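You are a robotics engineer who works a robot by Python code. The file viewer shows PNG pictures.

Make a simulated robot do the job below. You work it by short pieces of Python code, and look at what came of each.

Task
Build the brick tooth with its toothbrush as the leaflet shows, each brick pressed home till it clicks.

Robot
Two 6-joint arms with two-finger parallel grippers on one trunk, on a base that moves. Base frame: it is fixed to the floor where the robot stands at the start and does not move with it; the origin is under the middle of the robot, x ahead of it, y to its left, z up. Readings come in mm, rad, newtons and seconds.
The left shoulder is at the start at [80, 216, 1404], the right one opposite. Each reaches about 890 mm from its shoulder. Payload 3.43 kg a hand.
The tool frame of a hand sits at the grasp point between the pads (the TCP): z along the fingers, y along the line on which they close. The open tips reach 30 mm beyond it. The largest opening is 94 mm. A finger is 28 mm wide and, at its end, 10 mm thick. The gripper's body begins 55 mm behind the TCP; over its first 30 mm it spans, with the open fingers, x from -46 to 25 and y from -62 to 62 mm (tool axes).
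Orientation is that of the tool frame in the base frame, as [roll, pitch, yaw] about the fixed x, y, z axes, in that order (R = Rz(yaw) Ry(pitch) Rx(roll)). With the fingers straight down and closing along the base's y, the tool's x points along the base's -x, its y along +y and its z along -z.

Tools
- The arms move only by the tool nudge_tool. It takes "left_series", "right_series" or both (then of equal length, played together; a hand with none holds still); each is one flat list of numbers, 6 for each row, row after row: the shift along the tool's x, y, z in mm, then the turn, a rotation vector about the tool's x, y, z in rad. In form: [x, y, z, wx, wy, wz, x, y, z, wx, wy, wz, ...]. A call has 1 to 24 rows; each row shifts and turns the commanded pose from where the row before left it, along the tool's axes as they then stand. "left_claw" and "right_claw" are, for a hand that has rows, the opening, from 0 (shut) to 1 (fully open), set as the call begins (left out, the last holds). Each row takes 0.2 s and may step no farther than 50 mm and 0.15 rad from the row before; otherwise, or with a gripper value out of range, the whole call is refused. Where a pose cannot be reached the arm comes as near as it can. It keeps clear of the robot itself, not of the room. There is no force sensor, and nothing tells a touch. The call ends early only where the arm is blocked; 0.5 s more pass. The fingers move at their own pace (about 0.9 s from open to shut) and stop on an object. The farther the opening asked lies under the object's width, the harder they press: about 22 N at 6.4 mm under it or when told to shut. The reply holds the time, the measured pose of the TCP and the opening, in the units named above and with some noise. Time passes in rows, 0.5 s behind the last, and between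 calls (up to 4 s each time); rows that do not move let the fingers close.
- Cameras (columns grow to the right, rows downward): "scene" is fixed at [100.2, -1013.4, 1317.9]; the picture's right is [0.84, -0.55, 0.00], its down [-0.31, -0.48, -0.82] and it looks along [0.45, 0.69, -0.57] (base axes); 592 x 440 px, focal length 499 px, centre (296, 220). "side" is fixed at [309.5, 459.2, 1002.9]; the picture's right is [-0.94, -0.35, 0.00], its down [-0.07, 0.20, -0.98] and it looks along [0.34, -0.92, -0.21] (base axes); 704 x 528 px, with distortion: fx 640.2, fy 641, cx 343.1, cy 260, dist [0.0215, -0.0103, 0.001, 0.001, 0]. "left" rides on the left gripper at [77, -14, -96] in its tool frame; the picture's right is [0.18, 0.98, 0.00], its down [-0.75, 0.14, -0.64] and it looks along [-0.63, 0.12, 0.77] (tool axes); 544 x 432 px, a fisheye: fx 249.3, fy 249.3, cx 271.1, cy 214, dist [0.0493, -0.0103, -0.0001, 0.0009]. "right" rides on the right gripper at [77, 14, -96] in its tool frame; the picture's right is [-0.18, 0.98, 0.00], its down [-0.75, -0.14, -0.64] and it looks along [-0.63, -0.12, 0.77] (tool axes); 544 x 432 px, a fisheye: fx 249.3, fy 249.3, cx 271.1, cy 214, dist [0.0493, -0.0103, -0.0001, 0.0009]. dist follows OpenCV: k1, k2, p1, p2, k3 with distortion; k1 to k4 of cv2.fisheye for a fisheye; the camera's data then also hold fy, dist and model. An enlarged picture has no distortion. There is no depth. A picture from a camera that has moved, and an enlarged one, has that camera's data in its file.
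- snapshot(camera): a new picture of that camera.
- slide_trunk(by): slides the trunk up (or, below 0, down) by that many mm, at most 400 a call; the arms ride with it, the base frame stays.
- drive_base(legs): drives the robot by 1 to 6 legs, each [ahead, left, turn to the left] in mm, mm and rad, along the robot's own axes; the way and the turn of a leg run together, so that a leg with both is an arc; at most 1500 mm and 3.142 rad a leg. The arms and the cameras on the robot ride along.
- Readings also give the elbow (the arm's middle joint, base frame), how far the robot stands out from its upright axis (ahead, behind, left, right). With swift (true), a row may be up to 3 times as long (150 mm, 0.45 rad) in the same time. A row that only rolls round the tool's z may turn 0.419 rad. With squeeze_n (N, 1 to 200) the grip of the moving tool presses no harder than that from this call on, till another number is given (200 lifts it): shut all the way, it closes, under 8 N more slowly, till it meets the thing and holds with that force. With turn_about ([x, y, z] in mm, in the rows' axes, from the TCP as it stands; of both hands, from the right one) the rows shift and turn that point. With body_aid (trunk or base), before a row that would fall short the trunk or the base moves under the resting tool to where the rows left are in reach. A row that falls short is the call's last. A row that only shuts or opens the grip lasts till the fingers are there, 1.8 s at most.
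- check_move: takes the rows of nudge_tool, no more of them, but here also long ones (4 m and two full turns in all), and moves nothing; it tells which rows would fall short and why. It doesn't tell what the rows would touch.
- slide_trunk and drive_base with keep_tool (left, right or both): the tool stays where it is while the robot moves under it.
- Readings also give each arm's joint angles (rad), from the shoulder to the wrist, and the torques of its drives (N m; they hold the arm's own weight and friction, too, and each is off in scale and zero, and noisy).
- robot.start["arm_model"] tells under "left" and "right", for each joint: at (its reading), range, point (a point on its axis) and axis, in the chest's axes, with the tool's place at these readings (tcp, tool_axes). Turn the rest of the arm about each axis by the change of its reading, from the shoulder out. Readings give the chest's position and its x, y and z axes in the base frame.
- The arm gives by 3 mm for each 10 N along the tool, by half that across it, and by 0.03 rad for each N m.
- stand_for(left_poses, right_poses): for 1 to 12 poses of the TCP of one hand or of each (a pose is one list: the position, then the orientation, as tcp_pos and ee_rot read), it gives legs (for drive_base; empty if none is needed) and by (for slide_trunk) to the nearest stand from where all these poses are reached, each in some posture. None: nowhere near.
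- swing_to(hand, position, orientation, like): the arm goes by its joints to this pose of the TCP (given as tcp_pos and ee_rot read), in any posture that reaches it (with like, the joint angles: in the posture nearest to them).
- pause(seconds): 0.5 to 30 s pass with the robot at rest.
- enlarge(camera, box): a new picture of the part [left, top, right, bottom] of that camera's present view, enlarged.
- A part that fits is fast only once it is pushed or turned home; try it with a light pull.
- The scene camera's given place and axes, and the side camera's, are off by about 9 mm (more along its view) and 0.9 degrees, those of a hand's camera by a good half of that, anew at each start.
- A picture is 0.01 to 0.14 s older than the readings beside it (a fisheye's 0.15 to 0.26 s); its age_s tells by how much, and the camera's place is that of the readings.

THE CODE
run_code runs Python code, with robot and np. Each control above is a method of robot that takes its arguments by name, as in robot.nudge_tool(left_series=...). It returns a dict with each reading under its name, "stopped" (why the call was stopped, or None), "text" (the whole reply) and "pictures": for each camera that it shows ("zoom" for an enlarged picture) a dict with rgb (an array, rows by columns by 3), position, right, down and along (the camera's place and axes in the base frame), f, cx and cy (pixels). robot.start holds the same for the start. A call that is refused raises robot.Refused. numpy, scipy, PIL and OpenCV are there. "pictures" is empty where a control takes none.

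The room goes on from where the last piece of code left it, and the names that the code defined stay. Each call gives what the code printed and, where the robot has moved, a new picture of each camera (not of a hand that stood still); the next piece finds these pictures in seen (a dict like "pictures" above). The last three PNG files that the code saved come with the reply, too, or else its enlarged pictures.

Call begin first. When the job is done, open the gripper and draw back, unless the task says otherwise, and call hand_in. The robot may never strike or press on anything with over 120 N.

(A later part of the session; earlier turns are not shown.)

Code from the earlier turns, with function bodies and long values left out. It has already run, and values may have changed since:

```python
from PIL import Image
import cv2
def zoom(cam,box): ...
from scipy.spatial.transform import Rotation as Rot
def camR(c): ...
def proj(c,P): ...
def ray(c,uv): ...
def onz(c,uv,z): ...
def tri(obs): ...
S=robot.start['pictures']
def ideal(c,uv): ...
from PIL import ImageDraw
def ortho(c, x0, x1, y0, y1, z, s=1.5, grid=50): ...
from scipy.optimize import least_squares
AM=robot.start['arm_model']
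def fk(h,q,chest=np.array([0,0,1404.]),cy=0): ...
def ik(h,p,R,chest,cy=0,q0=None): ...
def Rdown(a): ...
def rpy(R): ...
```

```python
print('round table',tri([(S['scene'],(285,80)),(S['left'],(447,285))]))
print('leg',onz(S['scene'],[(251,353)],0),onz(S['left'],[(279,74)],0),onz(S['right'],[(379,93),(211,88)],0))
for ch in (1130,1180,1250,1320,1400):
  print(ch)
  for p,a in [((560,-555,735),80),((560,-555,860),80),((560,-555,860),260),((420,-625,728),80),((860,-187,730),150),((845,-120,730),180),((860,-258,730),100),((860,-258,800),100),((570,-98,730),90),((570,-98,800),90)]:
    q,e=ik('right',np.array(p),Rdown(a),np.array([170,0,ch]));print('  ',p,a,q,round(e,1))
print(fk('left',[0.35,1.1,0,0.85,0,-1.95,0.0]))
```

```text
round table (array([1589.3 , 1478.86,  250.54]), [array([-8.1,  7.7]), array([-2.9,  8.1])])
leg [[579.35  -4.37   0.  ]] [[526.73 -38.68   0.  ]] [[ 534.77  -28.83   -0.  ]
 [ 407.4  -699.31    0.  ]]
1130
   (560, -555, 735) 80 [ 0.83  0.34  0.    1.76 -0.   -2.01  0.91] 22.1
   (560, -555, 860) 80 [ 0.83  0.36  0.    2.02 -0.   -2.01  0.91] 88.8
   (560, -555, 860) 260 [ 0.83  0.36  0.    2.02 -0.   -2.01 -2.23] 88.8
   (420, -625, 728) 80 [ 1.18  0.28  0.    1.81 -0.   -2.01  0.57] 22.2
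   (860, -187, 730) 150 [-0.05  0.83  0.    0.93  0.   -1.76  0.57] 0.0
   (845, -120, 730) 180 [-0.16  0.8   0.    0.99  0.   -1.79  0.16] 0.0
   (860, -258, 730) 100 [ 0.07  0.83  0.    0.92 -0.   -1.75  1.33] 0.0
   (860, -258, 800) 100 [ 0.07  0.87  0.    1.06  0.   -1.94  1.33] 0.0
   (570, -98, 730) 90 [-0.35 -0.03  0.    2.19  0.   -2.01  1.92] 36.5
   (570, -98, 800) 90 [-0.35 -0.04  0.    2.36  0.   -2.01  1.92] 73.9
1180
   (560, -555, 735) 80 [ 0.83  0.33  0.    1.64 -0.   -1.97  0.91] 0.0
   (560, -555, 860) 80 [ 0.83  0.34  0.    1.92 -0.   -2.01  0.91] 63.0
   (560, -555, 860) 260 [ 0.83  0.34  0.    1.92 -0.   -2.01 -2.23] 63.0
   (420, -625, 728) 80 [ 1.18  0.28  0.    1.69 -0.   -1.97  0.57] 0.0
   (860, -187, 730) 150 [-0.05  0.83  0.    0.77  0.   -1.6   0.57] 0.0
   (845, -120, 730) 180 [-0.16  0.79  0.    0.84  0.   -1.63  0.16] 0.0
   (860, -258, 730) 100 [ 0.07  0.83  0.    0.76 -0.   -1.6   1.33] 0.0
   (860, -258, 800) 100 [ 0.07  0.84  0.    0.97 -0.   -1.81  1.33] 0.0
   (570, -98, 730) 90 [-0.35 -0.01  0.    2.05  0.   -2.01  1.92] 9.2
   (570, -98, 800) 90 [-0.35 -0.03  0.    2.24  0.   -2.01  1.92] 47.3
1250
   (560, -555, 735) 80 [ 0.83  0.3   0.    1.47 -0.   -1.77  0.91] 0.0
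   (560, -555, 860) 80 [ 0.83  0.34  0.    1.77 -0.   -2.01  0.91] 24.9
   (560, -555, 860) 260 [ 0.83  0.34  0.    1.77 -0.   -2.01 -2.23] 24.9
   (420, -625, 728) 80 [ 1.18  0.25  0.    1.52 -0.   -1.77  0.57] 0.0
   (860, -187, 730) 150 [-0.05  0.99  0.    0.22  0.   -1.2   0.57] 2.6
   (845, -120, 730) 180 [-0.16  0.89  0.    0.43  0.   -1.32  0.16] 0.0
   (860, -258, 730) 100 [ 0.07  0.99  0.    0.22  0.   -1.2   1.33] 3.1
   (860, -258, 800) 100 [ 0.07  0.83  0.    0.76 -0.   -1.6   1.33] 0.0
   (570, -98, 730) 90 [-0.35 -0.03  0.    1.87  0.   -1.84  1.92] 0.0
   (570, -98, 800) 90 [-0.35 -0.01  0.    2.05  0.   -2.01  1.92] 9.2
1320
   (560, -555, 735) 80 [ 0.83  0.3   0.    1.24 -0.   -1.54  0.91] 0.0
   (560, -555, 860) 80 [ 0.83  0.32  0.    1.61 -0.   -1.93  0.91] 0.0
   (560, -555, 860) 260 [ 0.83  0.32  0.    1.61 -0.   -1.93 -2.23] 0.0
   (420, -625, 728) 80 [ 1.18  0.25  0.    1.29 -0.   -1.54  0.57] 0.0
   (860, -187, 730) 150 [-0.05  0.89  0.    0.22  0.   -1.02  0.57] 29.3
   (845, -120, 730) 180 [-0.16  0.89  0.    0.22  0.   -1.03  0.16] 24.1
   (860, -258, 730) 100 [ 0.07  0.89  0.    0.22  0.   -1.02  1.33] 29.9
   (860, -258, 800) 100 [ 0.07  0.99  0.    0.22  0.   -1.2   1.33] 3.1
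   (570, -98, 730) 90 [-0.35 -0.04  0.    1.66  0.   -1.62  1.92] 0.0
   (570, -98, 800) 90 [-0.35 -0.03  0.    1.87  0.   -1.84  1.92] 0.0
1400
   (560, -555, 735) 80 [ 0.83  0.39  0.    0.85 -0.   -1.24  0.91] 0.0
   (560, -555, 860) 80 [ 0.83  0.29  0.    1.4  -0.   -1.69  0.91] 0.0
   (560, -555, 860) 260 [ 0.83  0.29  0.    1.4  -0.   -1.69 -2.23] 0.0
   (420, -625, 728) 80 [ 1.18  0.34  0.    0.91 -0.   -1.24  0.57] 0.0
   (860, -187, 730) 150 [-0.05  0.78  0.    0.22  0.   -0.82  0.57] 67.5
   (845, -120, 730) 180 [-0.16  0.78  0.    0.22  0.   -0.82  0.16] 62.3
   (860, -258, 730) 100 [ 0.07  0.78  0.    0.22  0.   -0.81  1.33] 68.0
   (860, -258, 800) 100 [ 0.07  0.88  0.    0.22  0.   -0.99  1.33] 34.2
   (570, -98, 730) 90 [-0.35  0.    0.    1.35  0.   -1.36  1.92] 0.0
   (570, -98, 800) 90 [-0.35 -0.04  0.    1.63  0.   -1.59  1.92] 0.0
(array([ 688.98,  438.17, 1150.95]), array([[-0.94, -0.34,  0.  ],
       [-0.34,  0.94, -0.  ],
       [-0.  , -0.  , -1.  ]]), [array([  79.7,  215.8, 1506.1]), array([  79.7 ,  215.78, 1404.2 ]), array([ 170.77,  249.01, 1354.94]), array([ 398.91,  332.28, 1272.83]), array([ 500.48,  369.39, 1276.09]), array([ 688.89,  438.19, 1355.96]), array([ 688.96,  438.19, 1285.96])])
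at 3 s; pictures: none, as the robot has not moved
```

```python
last=robot.pause(seconds=0.5)
def meas(h='right',r=None):
    r=r or last
    return np.array(r[h+'_tcp_pos'],float),Rot.from_euler('xyz',r[h+'_ee_rot']).as_matrix()
CMD={h:meas(h) for h in ('left','right')}
def sync(h='right'): CMD[h]=meas(h)
def rows_to(p0,R0,p1,R1,step=25,astep=0.1,minrows=1):
    rv=Rot.from_matrix(R0.T@R1).as_rotvec()
    n=max(minrows,int(np.ceil(np.linalg.norm(p1-p0)/step)),int(np.ceil(np.linalg.norm(rv)/astep)))
    rows=[];R=R0.copy()
    for i in range(n):
        rows.append(np.r_[R.T@((p1-p0)/n),rv/n]);R=R@Rot.from_rotvec(rv/n).as_matrix()
    return rows
def go(p=None,R=None,h='right',step=25,astep=0.1,claw=None,hold=0,quiet=False,**kw):
    global last
    p0,R0=CMD[h];p=p0 if p is None else np.array(p,float);R=R0 if R is None else R
    rows=rows_to(p0,R0,p,R,step,astep)+[np.zeros(6)]*hold
    for i in range(0,len(rows),24):
        a={h+'_series':[float(x) for x in np.ravel(rows[i:i+24])]}
        if claw is not None: a[h+'_claw']=claw
        last=robot.nudge_tool(**a,**kw)
        if last['stopped']:
            print('STOPPED',last['stopped'],last['text']);sync(h);raise RuntimeError('stopped')
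    CMD[h]=(p,R)
    pm,Rm=meas(h)
    if not quiet: print(h,'at',pm,'err',pm-p,'rot err mrad',1e3*Rot.from_matrix(Rm@R.T).as_rotvec(),'w',last[h+'_gripper_width'],'chest',last['chest position'][2])
    return last
go([500,0,1060],h='left')
go([540,380,1100],Rdown(200),h='left')
print(last['text'])
last=robot.drive_base(legs=[[165,0,0]])
print(last['text'])
sync('left');sync('right')
```

```text
left at [455.4 -79.9 982.2] err [-44.6 -79.9 -77.8] rot err mrad [0. 0. 0.] w 93.9 chest 1404.2
left at [458.  -66.5 980.6] err [ -82.  -446.5 -119.4] rot err mrad [  -7.51  -12.59 -339.52] w 93.9 chest 1403.1
t: 4.0
left_tcp_pos: [458.0, -66.5, 980.6]
left_ee_rot: [-3.132, 0.011, -3.132]
left_gripper_width: 93.9
left_joint angles: [-0.642, 0.377, 0.0, 1.646, 0.0, -2.009, 0.651]
left_joint torques: [-1.26, 12.4, 0.37, 4.37, 0.1, -0.36, -0.02]
left_elbow: [214.7, 116.1, 1081.1]
left hand out of reach, approached as far as the arm can: row 1 (row 1: joint 5 at its end (1 is at the shoulder); short by 13.0 mm and 0.017 rad)
right_tcp_pos: [339.0, -441.9, 912.8]
right_ee_rot: [-3.141, 0.0, 3.141]
right_gripper_width: 93.9
right_joint angles: [0.719, -0.009, 0.0, 1.941, 0.0, -1.932, -0.719]
right_joint torques: [-0.22, 6.87, -0.15, 6.81, -0.17, -0.04, -0.1]
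right_elbow: [106.2, -236.7, 1040.8]
left joints allow a turn about the tool's z of: [3.665, -2.269]
trunk travel left (down, up): [-735.0, 105.0]
robot x, y, heading: [-1.5, -1.4, 0.002]
stands out: [511.0, 332.0, 314.0, 504.0]
chest position: [0.2, -0.3, 1403.1]
chest axes: [[1.0, 0.0, -0.0002], [0.0, 1.0, -0.0004], [0.0002, 0.0004, 1.0]]
t: 6.1
left_tcp_pos: [618.9, -68.0, 981.6]
left_ee_rot: [-3.133, 0.013, -3.13]
left_gripper_width: 93.9
left_joint angles: [-0.644, 0.379, 0.0, 1.644, 0.0, -2.011, 0.653]
left_joint torques: [-0.94, 12.35, 0.29, 4.69, 0.09, -0.3, -0.1]
left_elbow: [376.3, 113.5, 1080.6]
right_tcp_pos: [500.2, -440.4, 914.1]
right_ee_rot: [-3.141, 0.001, -3.14]
right_gripper_width: 93.9
right_joint angles: [0.719, -0.009, 0.0, 1.941, 0.0, -1.932, -0.719]
right_joint torques: [0.1, 6.43, -0.35, 7.15, -0.07, 0.07, -0.18]
right_elbow: [263.1, -238.5, 1039.0]
trunk travel left (down, up): [-735.0, 105.0]
robot x, y, heading: [161.6, 0.6, -0.001]
stands out: [509.0, 343.0, 313.0, 504.0]
chest position: [160.5, 0.7, 1403.6]
chest axes: [[1.0, 0.0015, 0.0015], [-0.0015, 1.0, 0.0001], [-0.0015, -0.0001, 1.0]]
at 6 s; pictures: scene, right, left, side
```

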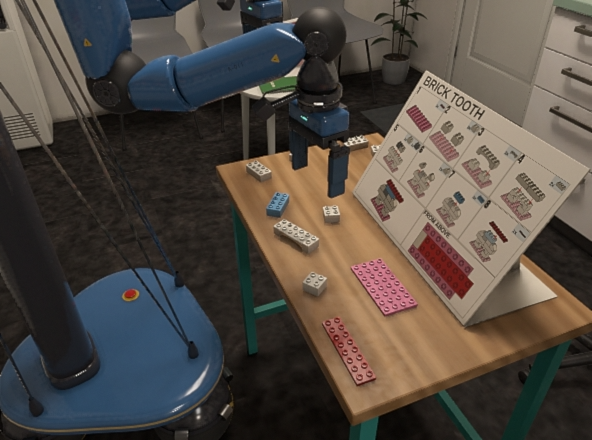

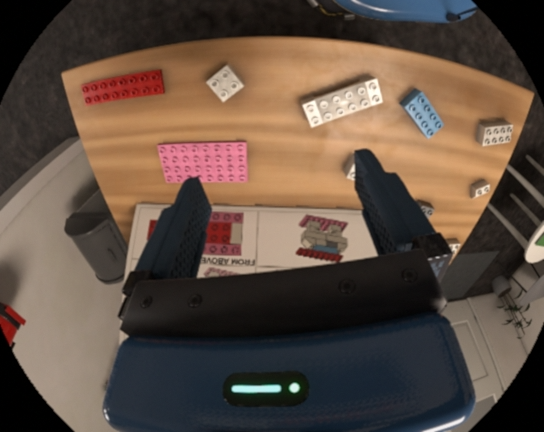

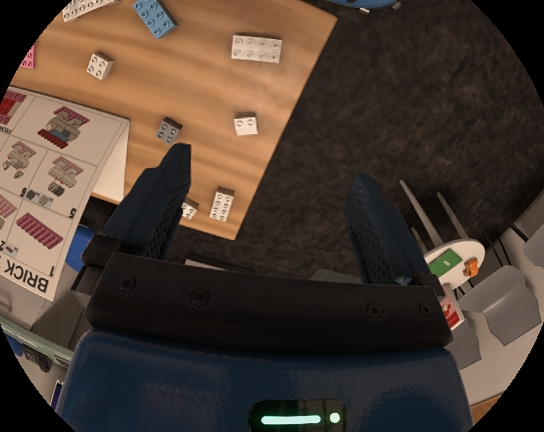

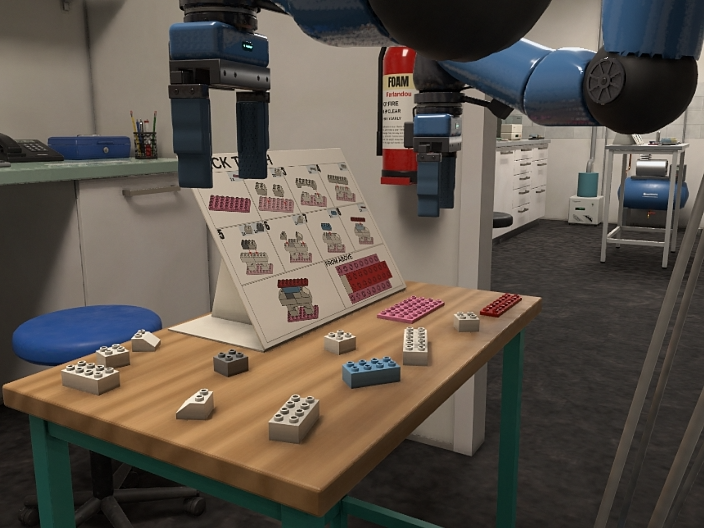

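```python
def go(p=None,R=None,h='right',step=25,astep=0.1,claw=None,hold=0,quiet=False,**kw):
    global last
    p0,R0=CMD[h];p=p0 if p is None else np.array(p,float);R=R0 if R is None else R
    rows=rows_to(p0,R0,p,R,step,astep)+[np.zeros(6)]*hold
    for i in range(0,len(rows),24):
        a={h+'_series':[float(x) for x in np.ravel(rows[i:i+24])]}
        if claw is not None: a[h+'_claw']=claw
        last=robot.nudge_tool(**a,**kw)
        if last['stopped'] or 'out of reach' in last['text'] or 'short by' in last['text']:
            print('STOPPED',last['stopped'],last['text']);sync(h);raise RuntimeError('stopped')
    CMD[h]=(p,R)
    pm,Rm=meas(h)
    if not quiet: print(h,'at',pm,'err',pm-p,'rot err mrad',1e3*Rot.from_matrix(Rm@R.T).as_rotvec(),'w',last[h+'_gripper_width'],'chest',last['chest position'][2])
    return last
print(ik('left',np.array([800,420,1090]),Rdown(200),np.array([160,0,1404])))
last=robot.swing_to(hand='left',position=[800,420,1090],orientation=[float(x) for x in rpy(Rdown(200))],like=[0.35,0.95,0,0.95,0,-1.9,0.0])
print(last['text']);sync('left')
last=robot.slide_trunk(by=-50);sync('left');sync('right');print(last['text'])
```

```text
(array([ 0.35,  0.84,  0.  ,  1.17, -0.  , -2.01, -0.  ]), np.float64(3.7028308135064973))
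Traceback (most recent call last):
  File "code11", line 17, in <module>
    last=robot.swing_to(hand='left',position=[800,420,1090],orientation=[float(x) for x in rpy(Rdown(200))],like=[0.35,0.95,0,0.95,0,-1.9,0.0])
Refused: it found no way there; nothing moved
at 6 s; pictures: scene, side
```

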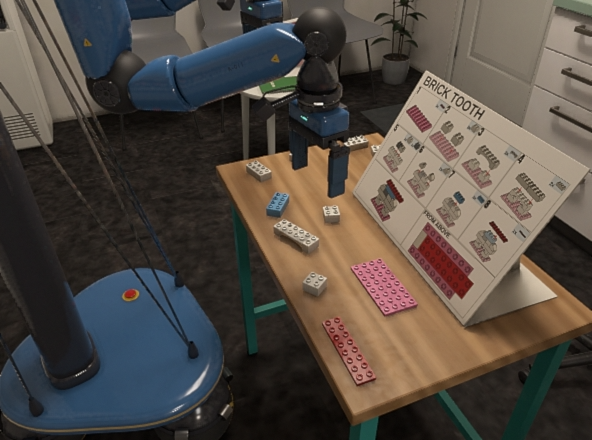

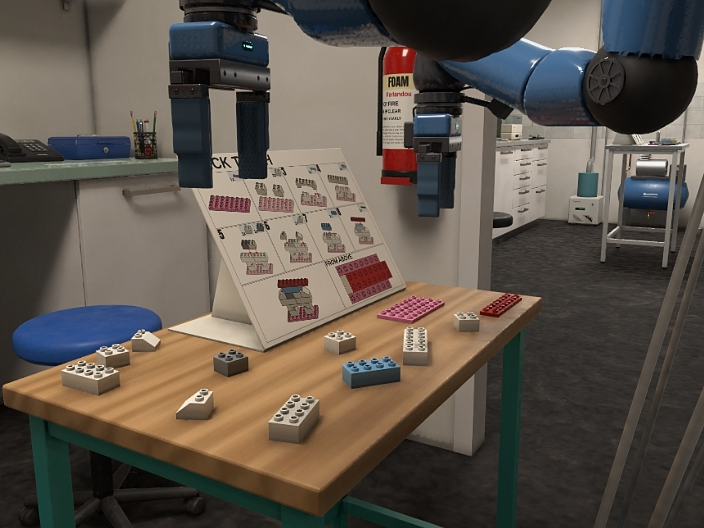

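```python
go([780,0,975],Rdown(180),h='left',step=35)
go([830,400,1060],Rdown(197),h='left',step=35)
last=robot.slide_trunk(by=-50);sync('left');sync('right');print(last['text'])
```

```text
left at [781.1   1.3 971.2] err [ 1.1  1.3 -3.8] rot err mrad [-2.59  1.    2.59] w 93.9 chest 1403.4
left at [ 832.9  402.5 1060.3] err [2.9 2.5 0.3] rot err mrad [-0.57 -0.17  0.89] w 93.9 chest 1403.4
t: 11.9
left_tcp_pos: [834.3, 402.6, 1009.1]
left_ee_rot: [-3.141, 0.0, -2.844]
left_gripper_width: 93.9
left_joint angles: [0.305, 0.894, 0.0, 0.983, 0.0, -1.876, -0.012]
left_joint torques: [-0.86, 18.49, 0.58, 4.77, 0.15, -0.31, -0.09]
left_elbow: [532.5, 308.2, 1156.3]
right_tcp_pos: [502.6, -440.9, 863.7]
right_ee_rot: [-3.141, 0.0, -3.14]
right_gripper_width: 93.9
right_joint angles: [0.717, -0.007, 0.0, 1.941, 0.0, -1.934, -0.717]
right_joint torques: [0.0, 6.48, -0.34, 6.49, -0.17, 0.02, -0.14]
right_elbow: [269.0, -239.6, 991.2]
trunk travel left (down, up): [-685.0, 155.0]
robot x, y, heading: [161.9, 0.6, -0.001]
stands out: [719.0, 342.0, 466.0, 504.0]
chest position: [161.8, 0.2, 1352.9]
chest axes: [[1.0, 0.0016, 0.0], [-0.0016, 1.0, 0.0], [0.0, 0.0, 1.0]]
at 12 s; pictures: scene, right, left, side
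```

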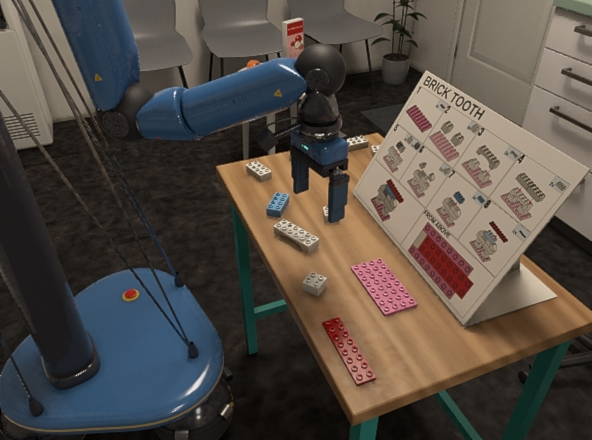

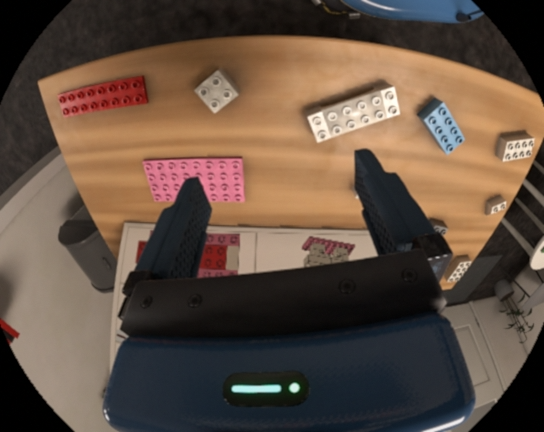

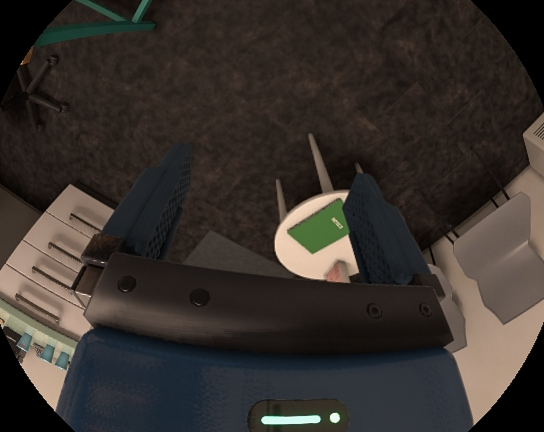

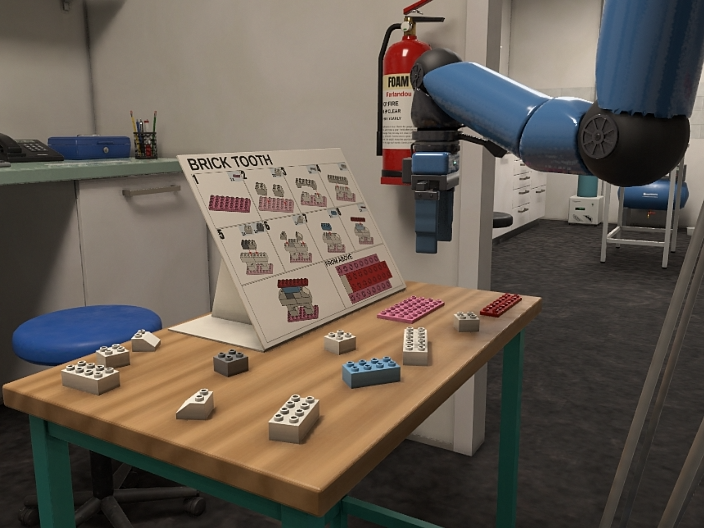

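```python
CP0=np.array([77,14,-96.])
_a=S['right'];_R=Rot.from_euler('xyz',robot.start['right_ee_rot']).as_matrix()
CR0=Rot.from_matrix(camR(_a)@_R).as_matrix(); print(CR0,_R.T@(_a['position']-robot.start['right_tcp_pos']))
def handcam():
    p,R=meas();c=dict(S['right']);c.pop('rgb');M=CR0@R.T
    c.update(position=p+R@CP0,right=M[0],down=M[1],along=M[2]);return c
def look(P,w=200):
    global last
    uv=proj(handcam(),P)[0];hh=w*432/544
    x0=np.clip(uv[0]-w/2,0,544-w);y0=np.clip(uv[1]-hh/2,0,432-hh)
    r=robot.enlarge(camera='right',box=[int(x0),int(y0),int(x0+w),int(y0+hh)])
    z=r['pictures']['zoom'];z['tcp']=meas();z['text']=r['text'];z['keys']=list(r.keys());return z
PL=np.array([560,-555,703.])
cal=[]
go([540,-555,800],Rdown(170),hold=2)
z=look(PL,220);cal.append(z)
print({k:v for k,v in z.items() if k!='rgb'},z['rgb'].shape,handcam())
```

```text
[[-0.18  0.98  0.  ]
 [-0.75 -0.14 -0.64]
 [-0.63 -0.12  0.77]] [ 77.31  13.6  -96.61]
right at [ 539.6 -555.5  799.1] err [-0.4 -0.5 -0.9] rot err mrad [-3.54  0.62 -0.06] w 93.9 chest 1352.9
{'position': array([ 467.5, -528. ,  895. ]), 'right': array([ 0.35,  0.94, -0.  ]), 'down': array([ 0.72, -0.27,  0.64]), 'along': array([ 0.6 , -0.23, -0.77]), 'f': 518.5, 'cx': 246.6, 'cy': 419.5, 'age_s': 0.157, 'tcp': (array([ 539.6, -555.5,  799.1]), array([[-0.98,  0.17, -0.  ],
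       [ 0.17,  0.98, -0.  ],
       [ 0.  , -0.  , -1.  ]])), 'text': '2.08 times; it has an f, cx and cy of its own', 'keys': ['stopped', 'text', '2.08 times; it has an f, cx and cy of its own', 'pictures']} (544, 544, 3) {'position': array([ 466.26, -528.  ,  895.05]), 'right': array([ 0.35,  0.94, -0.  ]), 'down': array([ 0.72, -0.27,  0.64]), 'along': array([ 0.6 , -0.23, -0.77]), 'f': 249.3, 'cx': 271.1, 'cy': 214.0, 'fy': 249.3, 'dist': array([ 0.05, -0.01, -0.  ,  0.  ]), 'model': 'fisheye', 'age_s': 0.183}
at 14 s; pictures: scene, right, side, 041_zoom.png
```

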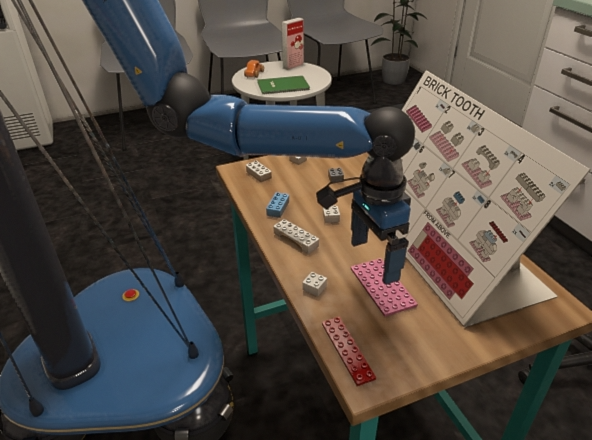

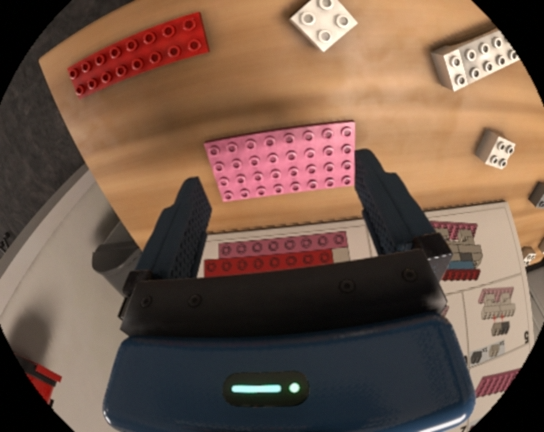

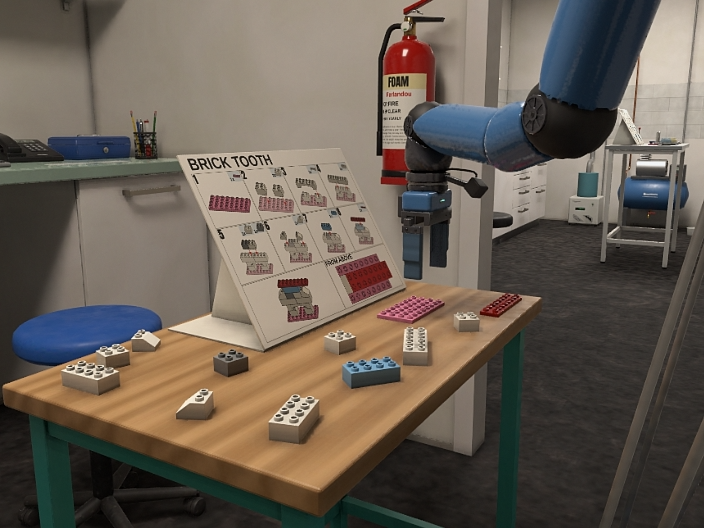

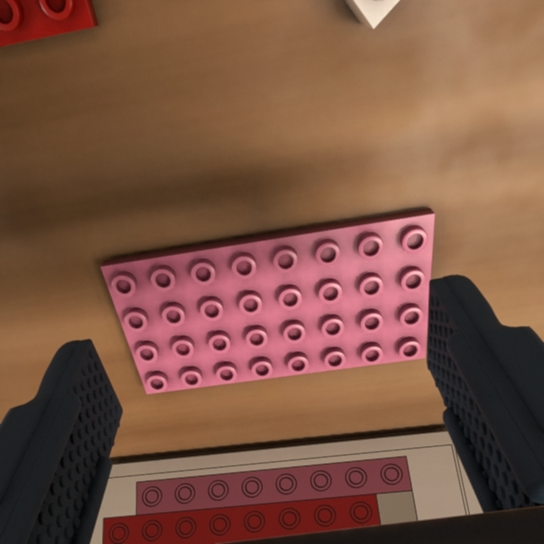

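```python
def lookbox(Ps,m=8):
    uv=proj(handcam(),Ps);x0,y0=uv.min(0)-m;x1,y1=uv.max(0)+m
    r=robot.enlarge(camera='right',box=[int(max(x0,0)),int(max(y0,0)),int(min(x1,544)),int(min(y1,432))])
    z=r['pictures']['zoom'];z['tcp']=meas();return z
def Rz(a): return Rot.from_euler('z',a,degrees=True).as_matrix()
PLc=PL+np.array([[x,y,0] for x in(-36,36) for y in (-68,68)])@Rz(-10.5).T
for p,a in [((560,-555,860),170),((550,-590,850),125),((555,-590,840),80),((555,-590,770),80),((555,-560,765),80),((530,-530,830),100),((555,-540,790),215),((565,-520,840),260),((565,-530,770),260)]:
    go(p,Rdown(a),hold=3,astep=0.14)
    z=lookbox(PLc);cal.append(z);print('   campos diff',z['position']-handcam()['position'],1e3*Rot.from_matrix(camR(z).T@camR(handcam())).as_rotvec(),z['f'],z['rgb'].shape)
```

```text
right at [ 560.6 -555.5  858.7] err [ 0.6 -0.5 -1.3] rot err mrad [-3.54  0.62 -0.06] w 93.9 chest 1352.9
   campos diff [-0.26 -0.4  -0.25] [ 2.69 -1.75  0.29] 749.3 (544, 544, 3)
right at [ 549.5 -590.6  849. ] err [-0.5 -0.6 -1. ] rot err mrad [2.36 3.6  3.34] w 93.9 chest 1352.9
   campos diff [ 0.19 -0.17 -1.18] [-0.48 -2.42 -2.38] 550.3 (544, 544, 3)
right at [ 554.9 -590.7  839.1] err [-0.1 -0.7 -0.9] rot err mrad [-2.6  -3.19 -4.26] w 93.9 chest 1352.9
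   campos diff [-0.17 -1.03  0.1 ] [ 1.92 -1.12  1.24] 577.8 (544, 544, 3)
right at [ 553.1 -591.2  768.2] err [-1.9 -1.2 -1.8] rot err mrad [-0.8  -4.52 -1.26] w 93.9 chest 1352.9
   campos diff [ 1.18 -0.74  0.84] [ 0.79  1.27 -1.63] 478.9 (544, 544, 3)
right at [ 554.6 -560.4  764. ] err [-0.4 -0.4 -1. ] rot err mrad [-0.8  -4.52 -1.26] w 93.9 chest 1352.9
   campos diff [ 1.88 -1.74 -1.46] [ 0.03  2.63 -0.87] 532.2 (544, 544, 3)
right at [ 529.2 -530.   828.2] err [-0.8  0.  -1.8] rot err mrad [-1.53 -2.9  -4.33] w 93.9 chest 1352.7
   campos diff [ 0.22 -1.61  1.02] [-1.18  0.3  -0.01] 757.7 (544, 544, 3)
right at [ 554.1 -541.1  788.1] err [-0.9 -1.1 -1.9] rot err mrad [ 1.06 -0.48 -1.27] w 93.9 chest 1352.7
   campos diff [1.19 0.21 0.67] [ 0.81  2.01 -0.28] 534.8 (544, 544, 3)
right at [ 564.4 -520.7  839.1] err [-0.6 -0.7 -0.9] rot err mrad [1.09 0.41 3.33] w 93.9 chest 1352.7
   campos diff [-0.73 -0.61 -0.13] [ 1.5   0.24 -1.97] 576.0 (544, 544, 3)
right at [ 565.2 -530.6  769.2] err [ 0.2 -0.6 -0.8] rot err mrad [-0.1  -0.58  1.33] w 93.9 chest 1352.7
   campos diff [-0.88 -1.57 -1.49] [4.06 0.76 0.25] 467.0 (544, 544, 3)
at 30 s; pictures: scene, right, side, 056_zoom.png, 058_zoom.png, 060_zoom.png
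```

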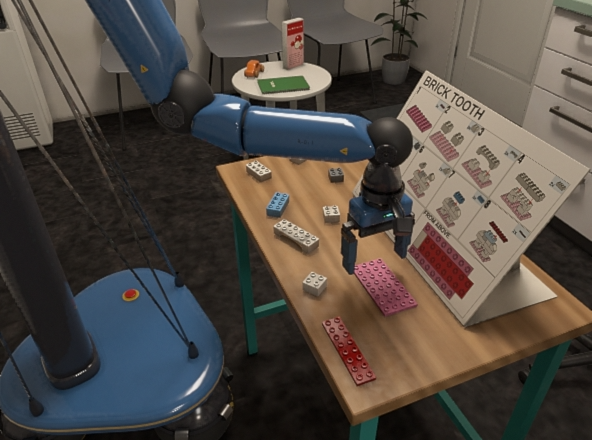

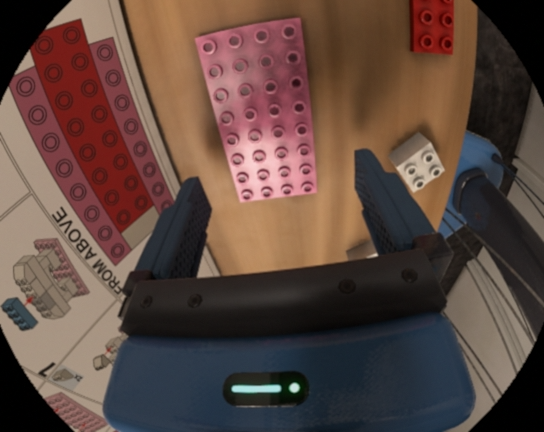

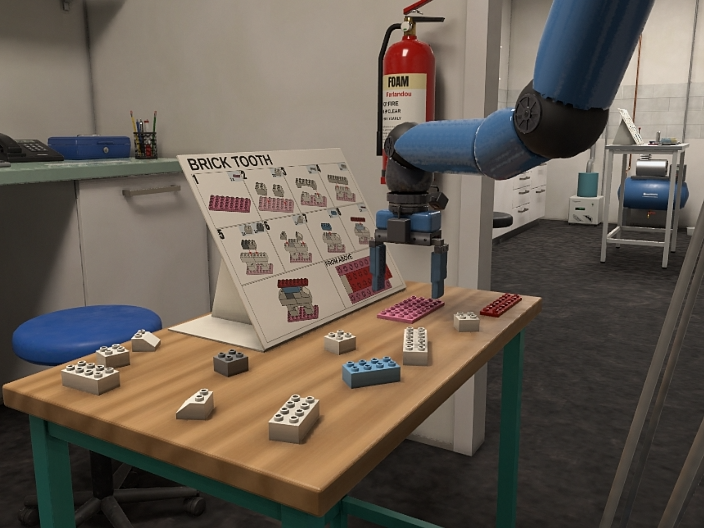

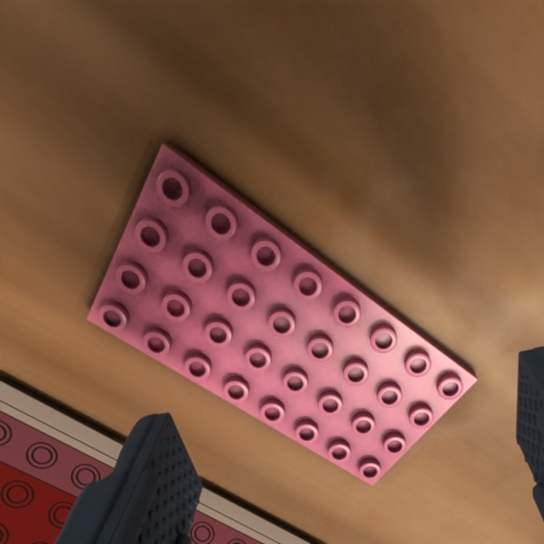

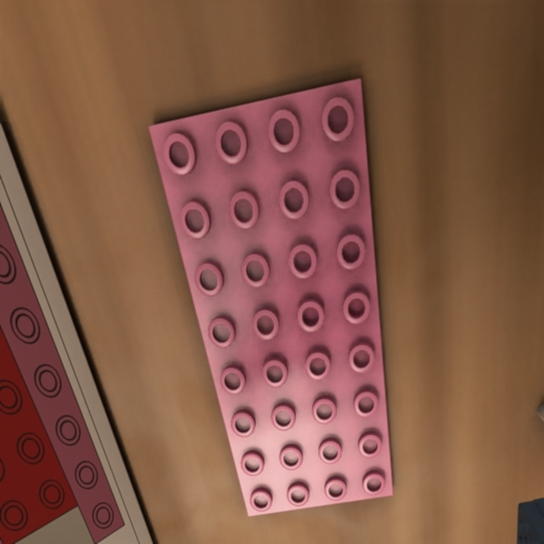

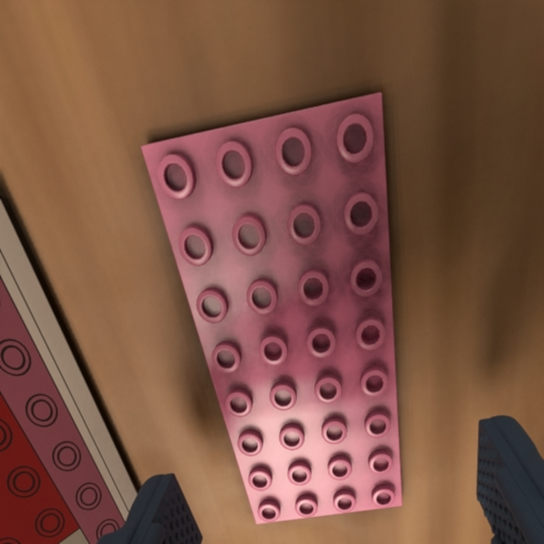

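```python
from scipy import ndimage as ndi
D=dict(p=16.,gap=0.1,ro=4.7,ri=3.0,sh=4.5,hb=19.2,hp=6.4,lip=3.5)
def T_(R,t):
    T=np.eye(4);T[:3,:3]=R;T[:3,3]=t;return T
def ap(T,P): return np.asarray(P)@T[:3,:3].T+T[:3,3]
def Tv(v): return T_(Rot.from_rotvec(v[3:6]).as_matrix(),v[:3])
inv=np.linalg.inv
def camT(c): return T_(Rot.from_matrix(camR(c).T).as_matrix(),c['position'])   # cam -> world
KIND=dict(plate=(8,4,'hp'),red=(8,2,'hp'),b22=(2,2,'hb'),b24=(4,2,'hb'),arch=(6,2,'hb'),slope=(2,2,'hb'))
def brick(kind,D=D,ds=1.5,nc=24):
    # origin bottom centre, x = long axis. slope: high side at -x, falls to +x
    nx,ny,hk=KIND[kind];h=D[hk];a=nx*D['p']/2-D['gap'];b=ny*D['p']/2-D['gap']
    P=[];Tn=[];L=[]
    def seg(p,q,lab):
        p=np.array(p,float);q=np.array(q,float);n=max(3,int(round(np.linalg.norm(q-p)/ds/1.0001)))
        n=NS.setdefault((kind,len(segs)),n);segs.append(1)
        t=(np.arange(n)+0.8)/(n+0.6);P.append(p+np.outer(t,q-p));Tn.append(np.tile((q-p)/np.linalg.norm(q-p),(n,1)));L.extend([lab]*n)
    segs=[]
    if kind=='slope': prof=[(-a,0),(-a,h),(0,h),(a,D['lip']),(a,0)]
    else: prof=[(-a,0),(-a,h),(a,h),(a,0)]
    for i,(x,z) in enumerate(prof):
        seg((x,-b,z),(x,b,z),'bot' if z==0 else 'top')
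        x2,z2=prof[(i+1)%len(prof)]
        for y in(-b,b):
            if kind=='arch' and z==0 and z2==0:
                seg((a,y,0),(a-16,y,0),'bot');seg((-a,y,0),(-a+16,y,0),'bot')
            else: seg((x,y,z),(x2,y,z2),'bot' if z==0 and z2==0 else ('vert' if x==x2 else 'top'))
    studs=[((i-(nx-1)/2)*D['p'],(j-(ny-1)/2)*D['p']) for i in range(1 if kind=='slope' else nx) for j in range(ny)]
    th=np.arange(nc)*2*np.pi/nc
    for x,y in studs:
        for r,lab in((D['ro'],'so'),(D['ri'],'si')):
            P.append(np.c_[x+r*np.cos(th),y+r*np.sin(th),np.full(nc,h+D['sh'])]);Tn.append(np.c_[-np.sin(th),np.cos(th),0*th]);L.extend([lab]*nc)
    pl=[((1,0,0),a),((-1,0,0),a),((0,1,0),b),((0,-1,0),b),((0,0,1),h),((0,0,-1),0)]
    if kind=='slope':
        n=np.array([h-D['lip'],0,a]);n=n/np.linalg.norm(n);pl.append((tuple(n),n[2]*h))
    sol=[(np.array([q[0] for q in pl],float),np.array([q[1] for q in pl],float))]
    t8=np.arange(10)*2*np.pi/10
    for x,y in studs:
        N=np.r_[np.c_[np.cos(t8),np.sin(t8),0*t8],[[0,0,1],[0,0,-1]]]
        sol.append((N,np.r_[N[:10,0]*x+N[:10,1]*y+D['ro'],h+D['sh'],-h+0.2]))
    return dict(P=np.vstack(P),T=np.vstack(Tn),L=np.array(L),sol=sol)
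NS={}
def xf(m,T):
    R=T[:3,:3];return dict(P=ap(T,m['P']),T=m['T']@R.T,L=m['L'],sol=[(N@R.T,d+(N@R.T)@T[:3,3]) for N,d in m['sol']])
def cat(ms): return dict(P=np.vstack([m['P'] for m in ms]),T=np.vstack([m['T'] for m in ms]),L=np.concatenate([m['L'] for m in ms]),sol=sum([m['sol'] for m in ms],[]))
def visible(P,eye,sol,eps=0.06):
    d=eye-P;d=d/np.linalg.norm(d,axis=1,keepdims=True);v=np.ones(len(P),bool)
    for N,dd in sol:
        num=(dd-eps)[None]-P@N.T;den=d@N.T
        with np.errstate(divide='ignore',invalid='ignore'): t=num/den
        t0=np.where(den<0,t,-np.inf).max(1);t1=np.where(den>0,t,np.inf).min(1)
        v&=~((np.maximum(t0,0)<t1))
    return v
def pin(c,Q): return np.c_[c['cx']+c['f']*Q[:,0]/Q[:,2],c['cy']+c['f']*Q[:,1]/Q[:,2]]
def search(c,Q,Tq,rad,sig=0.8,thr=1.5):
    key=('sm',sig)
    if key not in c: c[key]=cv2.GaussianBlur(c['rgb'].astype(np.float32),(0,0),sig)
    im=c[key];uv=pin(c,Q);tt=pin(c,Q+0.05*Tq)-uv;tt/=np.linalg.norm(tt,axis=1,keepdims=True)+1e-12;n=np.c_[-tt[:,1],tt[:,0]]
    s=np.arange(-rad-1,rad+1.01,0.5);acc=0
    for o in(-1.2,0,1.2):
        X=(uv[:,None]+s[None,:,None]*n[:,None]+o*tt[:,None]).astype(np.float32)
        acc=acc+cv2.remap(im,X[...,0],X[...,1],cv2.INTER_CUBIC,borderMode=cv2.BORDER_REPLICATE)/3
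    g=np.linalg.norm(acc[:,2:]-acc[:,:-2],axis=2)/np.sqrt(3);s=s[1:-1]
    pk=np.zeros_like(g,bool);pk[:,1:-1]=(g[:,1:-1]>g[:,:-2])&(g[:,1:-1]>=g[:,2:])
    sc=np.where(pk,np.sqrt(g)*np.exp(-0.5*(s/(0.8*rad))**2),0);j=sc.argmax(1).clip(1,len(s)-2);i=np.arange(len(Q))
    a,b,cc=g[i,j-1],g[i,j],g[i,j+1];off=s[j]+0.25*(a-cc)/np.minimum(a-2*b+cc,-1e-6)
    Hh,Ww=im.shape[:2]
    ok=(sc[i,j]>0)&(b>thr)&(uv[:,0]>3)&(uv[:,0]<Ww-4)&(uv[:,1]>3)&(uv[:,1]<Hh-4)&(Q[:,2]>10)
    return uv+off[:,None]*n,n,ok,np.minimum(b/8,1)
def overlay(c,items,sc=2,name=None):
    im=Image.fromarray(c['rgb']).resize((c['rgb'].shape[1]*sc,c['rgb'].shape[0]*sc),Image.BICUBIC);d=ImageDraw.Draw(im)
    sol=sum([xf(m,T)['sol'] for m,T in items],[])
    for k,(m,T) in enumerate(items):
        Q=ap(T,m['P']);Q=Q[visible(Q,np.zeros(3),sol)]
        for u,v in (pin(c,Q)+0.5)*sc: d.ellipse([u-1,v-1,u+1,v+1],fill=[(0,255,0),(0,120,255),(255,255,0)][k%3])
    if name: im.save(name)
    return im
def fit6(c,m,T,rads=(8,5,3,2,1.5),labs=('top','so','si'),occ=[]):
    for rad in rads:
        mm=xf(m,T);v=visible(mm['P'],np.zeros(3),mm['sol']+occ)&np.isin(m['L'],labs)
        e,n,ok,w=search(c,mm['P'][v],mm['T'][v],rad);P=m['P'][v][ok];e,n,w=e[ok],n[ok],w[ok]
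        f=lambda x:w*((pin(c,ap(T@Tv(x),P))-e)*n).sum(1)
        s=least_squares(f,np.zeros(6),loss='cauchy',f_scale=max(0.4,rad/4),x_scale=[1,1,1,.02,.02,.02]);T=T@Tv(s.x)
    return T,np.median(np.abs(s.fun/w)),len(P)
mp=brick('plate');TP=T_(Rz(-100.5),[560,-555,697])
def pinkquad(c):
    a=c['rgb'].astype(float);mk=((a[...,2]>a[...,1]*1.04)&(a[...,0]>a[...,1]*1.08)&(a[...,0]>60)).astype(np.uint8)
    mk=cv2.morphologyEx(mk,cv2.MORPH_CLOSE,np.ones((5,5)));lab,n=ndi.label(mk)
    u=pin(c,ap(inv(camT(c))@TP,[[0,0,6]]))[0]
    l=np.bincount(lab[int(u[1])-20:int(u[1])+20,int(u[0])-20:int(u[0])+20].ravel())[1:].argmax()+1
    hull=cv2.convexHull(np.argwhere(lab==l)[:,::-1].astype(np.int32))
    for e in range(2,40):
        q=cv2.approxPolyDP(hull,e,True)
        if len(q)<=4: break
    return q[:,0].astype(float)
Cn=np.array([[x,y,D['hp']] for x in(-63.9,63.9) for y in(-31.9,31.9)])
for i,c in enumerate(cal):
    q=pinkquad(c);T0=inv(camT(c))@TP;u=pin(c,ap(T0,Cn));q=q[[np.linalg.norm(q-x,axis=1).argmin() for x in u]]
    s=least_squares(lambda x:(pin(c,ap(T0@Tv(x),Cn))-q).ravel(),np.zeros(6));T=T0@Tv(s.x)
    T,e,n=fit6(c,mp,T,rads=(5,4,3,2,2,1.5));c['T']=T;W=camT(c)@T
    print(i,round(e,2),n,W[:3,3],np.degrees(rpy(W[:3,:3])))
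overlay(cal[5],[(mp,cal[5]['T'])],name='a.png');overlay(cal[7],[(mp,cal[7]['T'])],name='b.png')
```

```text
0 0.31 1769 [ 570.29 -555.31  694.76] [   0.      0.3  -101.29]
1 0.68 1022 [ 572.86 -561.39  682.84] [  7.57  11.79 -95.88]
2 0.23 1783 [ 569.19 -560.1   693.85] [   0.09    0.17 -101.28]
3 0.23 1787 [ 566.77 -564.75  694.39] [   0.5    -0.14 -101.2 ]
4 0.25 1787 [ 566.31 -564.69  693.58] [   0.41   -0.1  -101.32]
5 0.26 1776 [ 567.5  -566.17  693.67] [   0.37   -0.12 -101.28]
6 0.26 1776 [ 568.93 -564.57  695.  ] [   0.4     0.05 -101.35]
7 0.68 835 [ 570.44 -553.97  692.13] [  -9.78    3.28 -103.31]
8 0.73 944 [ 559.09 -557.63  681.76] [ -19.38  -18.75 -102.66]
9 0.81 961 [ 556.51 -553.51  696.15] [-18.31  -5.91 -98.53]
at 30 s; pictures: a.png, b.png
```

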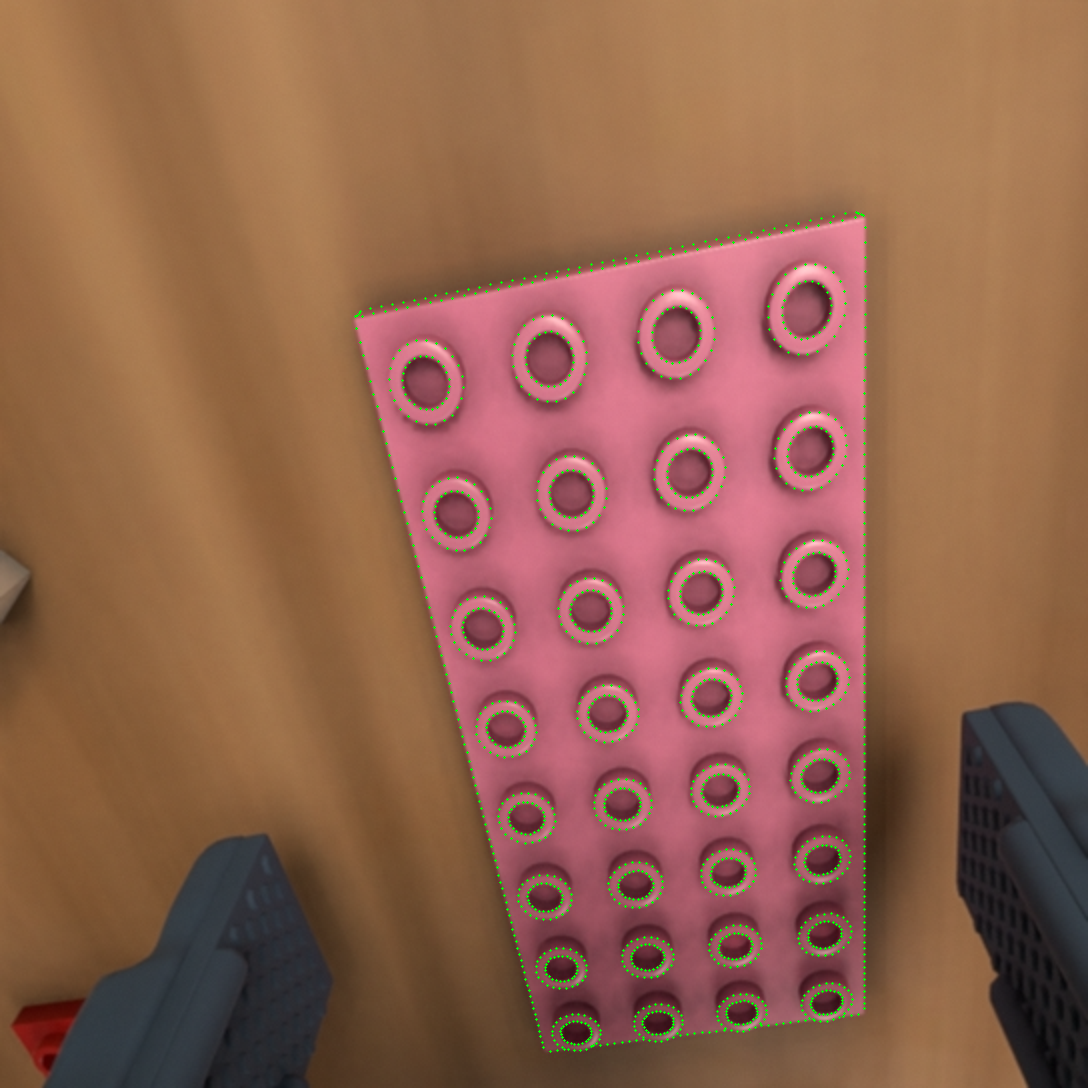

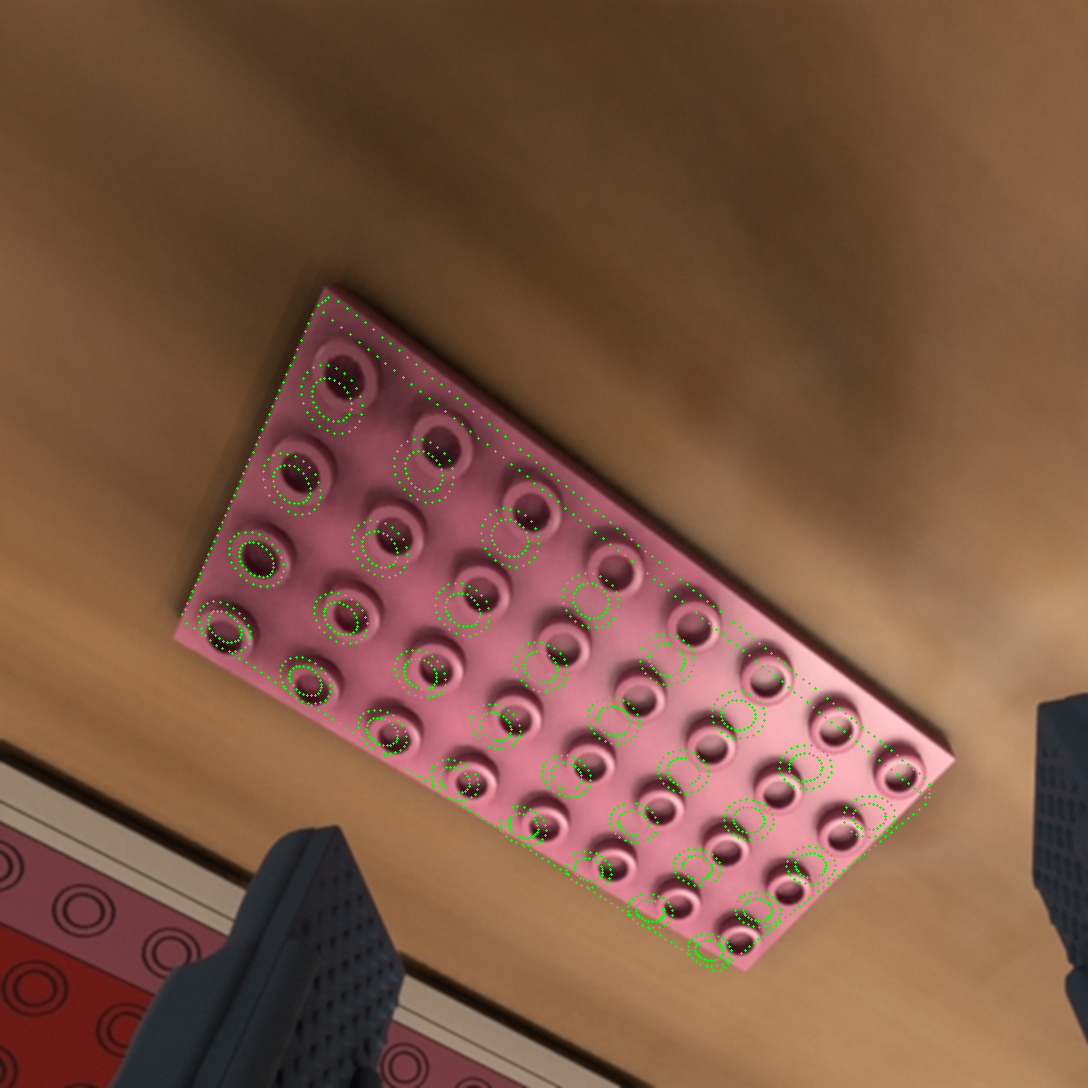

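```python
X0=T_(CR0.T,CP0)  # cam->tool nominal
def toolT(c): return T_(c['tcp'][1],c['tcp'][0])
def handeye(idx,mode,scale=False):
    def f(x):
        X=X0@Tv(x[:6]);W=TP@Tv(x[6:12]);o=[]
        for i in idx:
            c=cal[i];G=toolT(c) if mode=='tcp' else camT(c)@inv(X0)
            T=c['T'].copy()
            if scale: T[:3,3]*=1+x[12]
            E=inv(W)@G@X@T;o.append(np.r_[E[:3,3],200*Rot.from_matrix(E[:3,:3]).as_rotvec()])
        return np.r_[np.ravel(o),x[:3]/10,x[3:6]/0.02,x[12]]
    s=least_squares(f,np.zeros(13));return X0@Tv(s.x[:6]),TP@Tv(s.x[6:12]),s.fun[:6*len(idx)].reshape(-1,6),s.x
X,W,res,x=handeye([0,2,3,4,5,6],'tcp');print(res,x)
for i in (1,7,8,9):
    c=cal[i];best=None
    for k in range(8):
        T=inv(toolT(c)@X)@W@Tv(np.r_[np.random.randn(2)*1.5*(k>0),0,0,0,0])
        o=fit6(c,mp,T,rads=(8,5,4,3,2,2,1.5))
        if best is None or o[1]<best[1]: best=o
        if o[1]<0.35: break
    c['T']=best[0];print(i,best[1:])
for mode in('tcp','cam'):
  for sc in (False,True):
    X,W,res,x=handeye(range(10),mode,sc);print(mode,sc,res.std(0),x[:3],np.degrees(x[3:6]),x[12]*100,W[:3,3],np.degrees(rpy(W[:3,:3])))
    if not sc: print(res)
```

```text
[[-0.05  0.18  0.47  0.29 -0.03 -0.09]
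 [-0.15 -0.48  0.47 -0.74  0.02  0.37]
 [-0.04  0.19  0.12 -0.01 -0.44 -0.07]
 [-0.11 -0.39 -1.52  0.11  0.02  0.09]
 [ 0.13  0.11  0.88  0.18  0.12  0.06]
 [ 0.22  0.39 -0.41  0.17  0.31 -0.36]] [-2.42 -3.38 -3.18 -0.01 -0.01  0.    3.63  3.8  -2.22 -0.   -0.01 -0.02  0.  ]
1 (np.float64(0.2574731147333702), 1777)
7 (np.float64(0.31919863956491124), 1746)
8 (np.float64(0.25975735201628014), 1772)
9 (np.float64(0.2806986407235289), 1762)
tcp False [0.27 0.41 0.79 0.47 0.37 0.2 ] [-1.72 -3.09 -3.28] [-0.11 -0.86  0.32] 0.0 [ 563.59 -558.76  695.16] [  -0.09   -0.15 -102.07]
[[ 0.13 -0.63  0.01 -0.16 -0.57 -0.02]
 [-0.36  0.18  0.11 -0.63 -0.38 -0.12]
 [-0.3  -0.77  0.17 -0.91 -0.12  0.44]
 [ 0.03  0.44 -0.15  0.31 -0.49 -0.  ]
 [ 0.19 -0.18 -1.79  0.42 -0.03  0.17]
 [ 0.46  0.2   0.52  0.5   0.07  0.13]
 [ 0.31  0.23 -0.87  0.26  0.27 -0.29]
 [-0.21 -0.25  0.48  0.35  0.6  -0.27]
 [ 0.08  0.4   0.26 -0.43  0.26  0.01]
 [-0.31  0.38  1.26  0.29  0.4  -0.05]]
tcp True [0.27 0.42 0.78 0.47 0.37 0.2 ] [-1.71 -3.04 -3.25] [-0.11 -0.86  0.32] -0.08542993504060291 [ 563.58 -558.75  695.35] [  -0.09   -0.15 -102.07]
cam False [0.67 0.57 0.58 0.36 0.23 0.18] [-2.52 -3.29 -3.02] [-0.03 -0.83  0.26] 0.0 [ 563.71 -559.41  694.59] [  -0.13   -0.07 -102.04]
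[[-0.55  0.55  0.34  0.29 -0.34  0.05]
 [-0.58 -0.42  0.03 -0.56 -0.1   0.05]
 [-0.48 -1.14 -0.74 -0.51 -0.22  0.08]
 [-0.49 -0.31  0.02  0.55 -0.07  0.36]
 [-0.39 -0.2  -0.79  0.24  0.07 -0.05]
 [ 0.89  0.93 -0.77  0.08 -0.04  0.07]
 [ 1.31 -0.3   0.33  0.26 -0.   -0.18]
 [-0.55  0.5   1.13 -0.12  0.16 -0.21]
 [ 0.35  0.3   0.35 -0.38 -0.04 -0.27]
 [ 0.49  0.08  0.1   0.14  0.58  0.11]]
cam True [0.61 0.57 0.62 0.36 0.23 0.18] [-2.51 -3.09 -2.81] [-0.03 -0.83  0.26] -0.43649039627468683 [ 563.64 -559.38  695.48] [  -0.13   -0.07 -102.04]
at 30 s; pictures: none, as the robot has not moved
```

```python
X,W,res,x=handeye(range(10),'tcp')
def Rt(ax,a): return Rot.from_euler(ax,a,degrees=True).as_matrix()
go([555,-540,820],Rdown(200))
for p,R in [((520,-550,800),Rdown(170)@Rt('y',-30)),((540,-560,800),Rdown(120)@Rt('y',-10)),((545,-540,790),Rdown(80)@Rt('y',-30)),((545,-600,810),Rdown(80)@Rt('y',22)),((540,-580,810),Rdown(80)@Rt('x',-22))]:
    q,e=ik('right',np.array(p),R,np.array(last['chest position']),q0=last['right_joint angles']);print(q,e,R[:,2])
```

```text
right at [ 554.9 -540.5  817.8] err [-0.1 -0.5 -2.2] rot err mrad [-4.32 -1.57  0.53] w 93.9 chest 1352.7
[ 1.06  0.02  0.    1.63  0.41 -1.32 -0.93] 1.491408281545213e-11 [ 0.49 -0.09 -0.87]
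[ 0.84  0.18  0.    1.51 -0.04 -1.51  0.2 ] 3.223388344789605e-13 [ 0.09 -0.15 -0.98]
[ 0.61  0.1   0.    1.5  -0.48 -1.38  1.17] 4.858410049049342e-13 [-0.09 -0.49 -0.87]
[ 1.01  0.59  0.    0.87  0.26 -1.74  0.74] 2.636874060160703e-13 [ 0.07  0.37 -0.93]
[ 1.01  0.16  0.    1.52  0.28 -1.42  0.73] 1.8586201228572406e-11 [ 0.37 -0.07 -0.93]
at 32 s; pictures: scene, right, side
```

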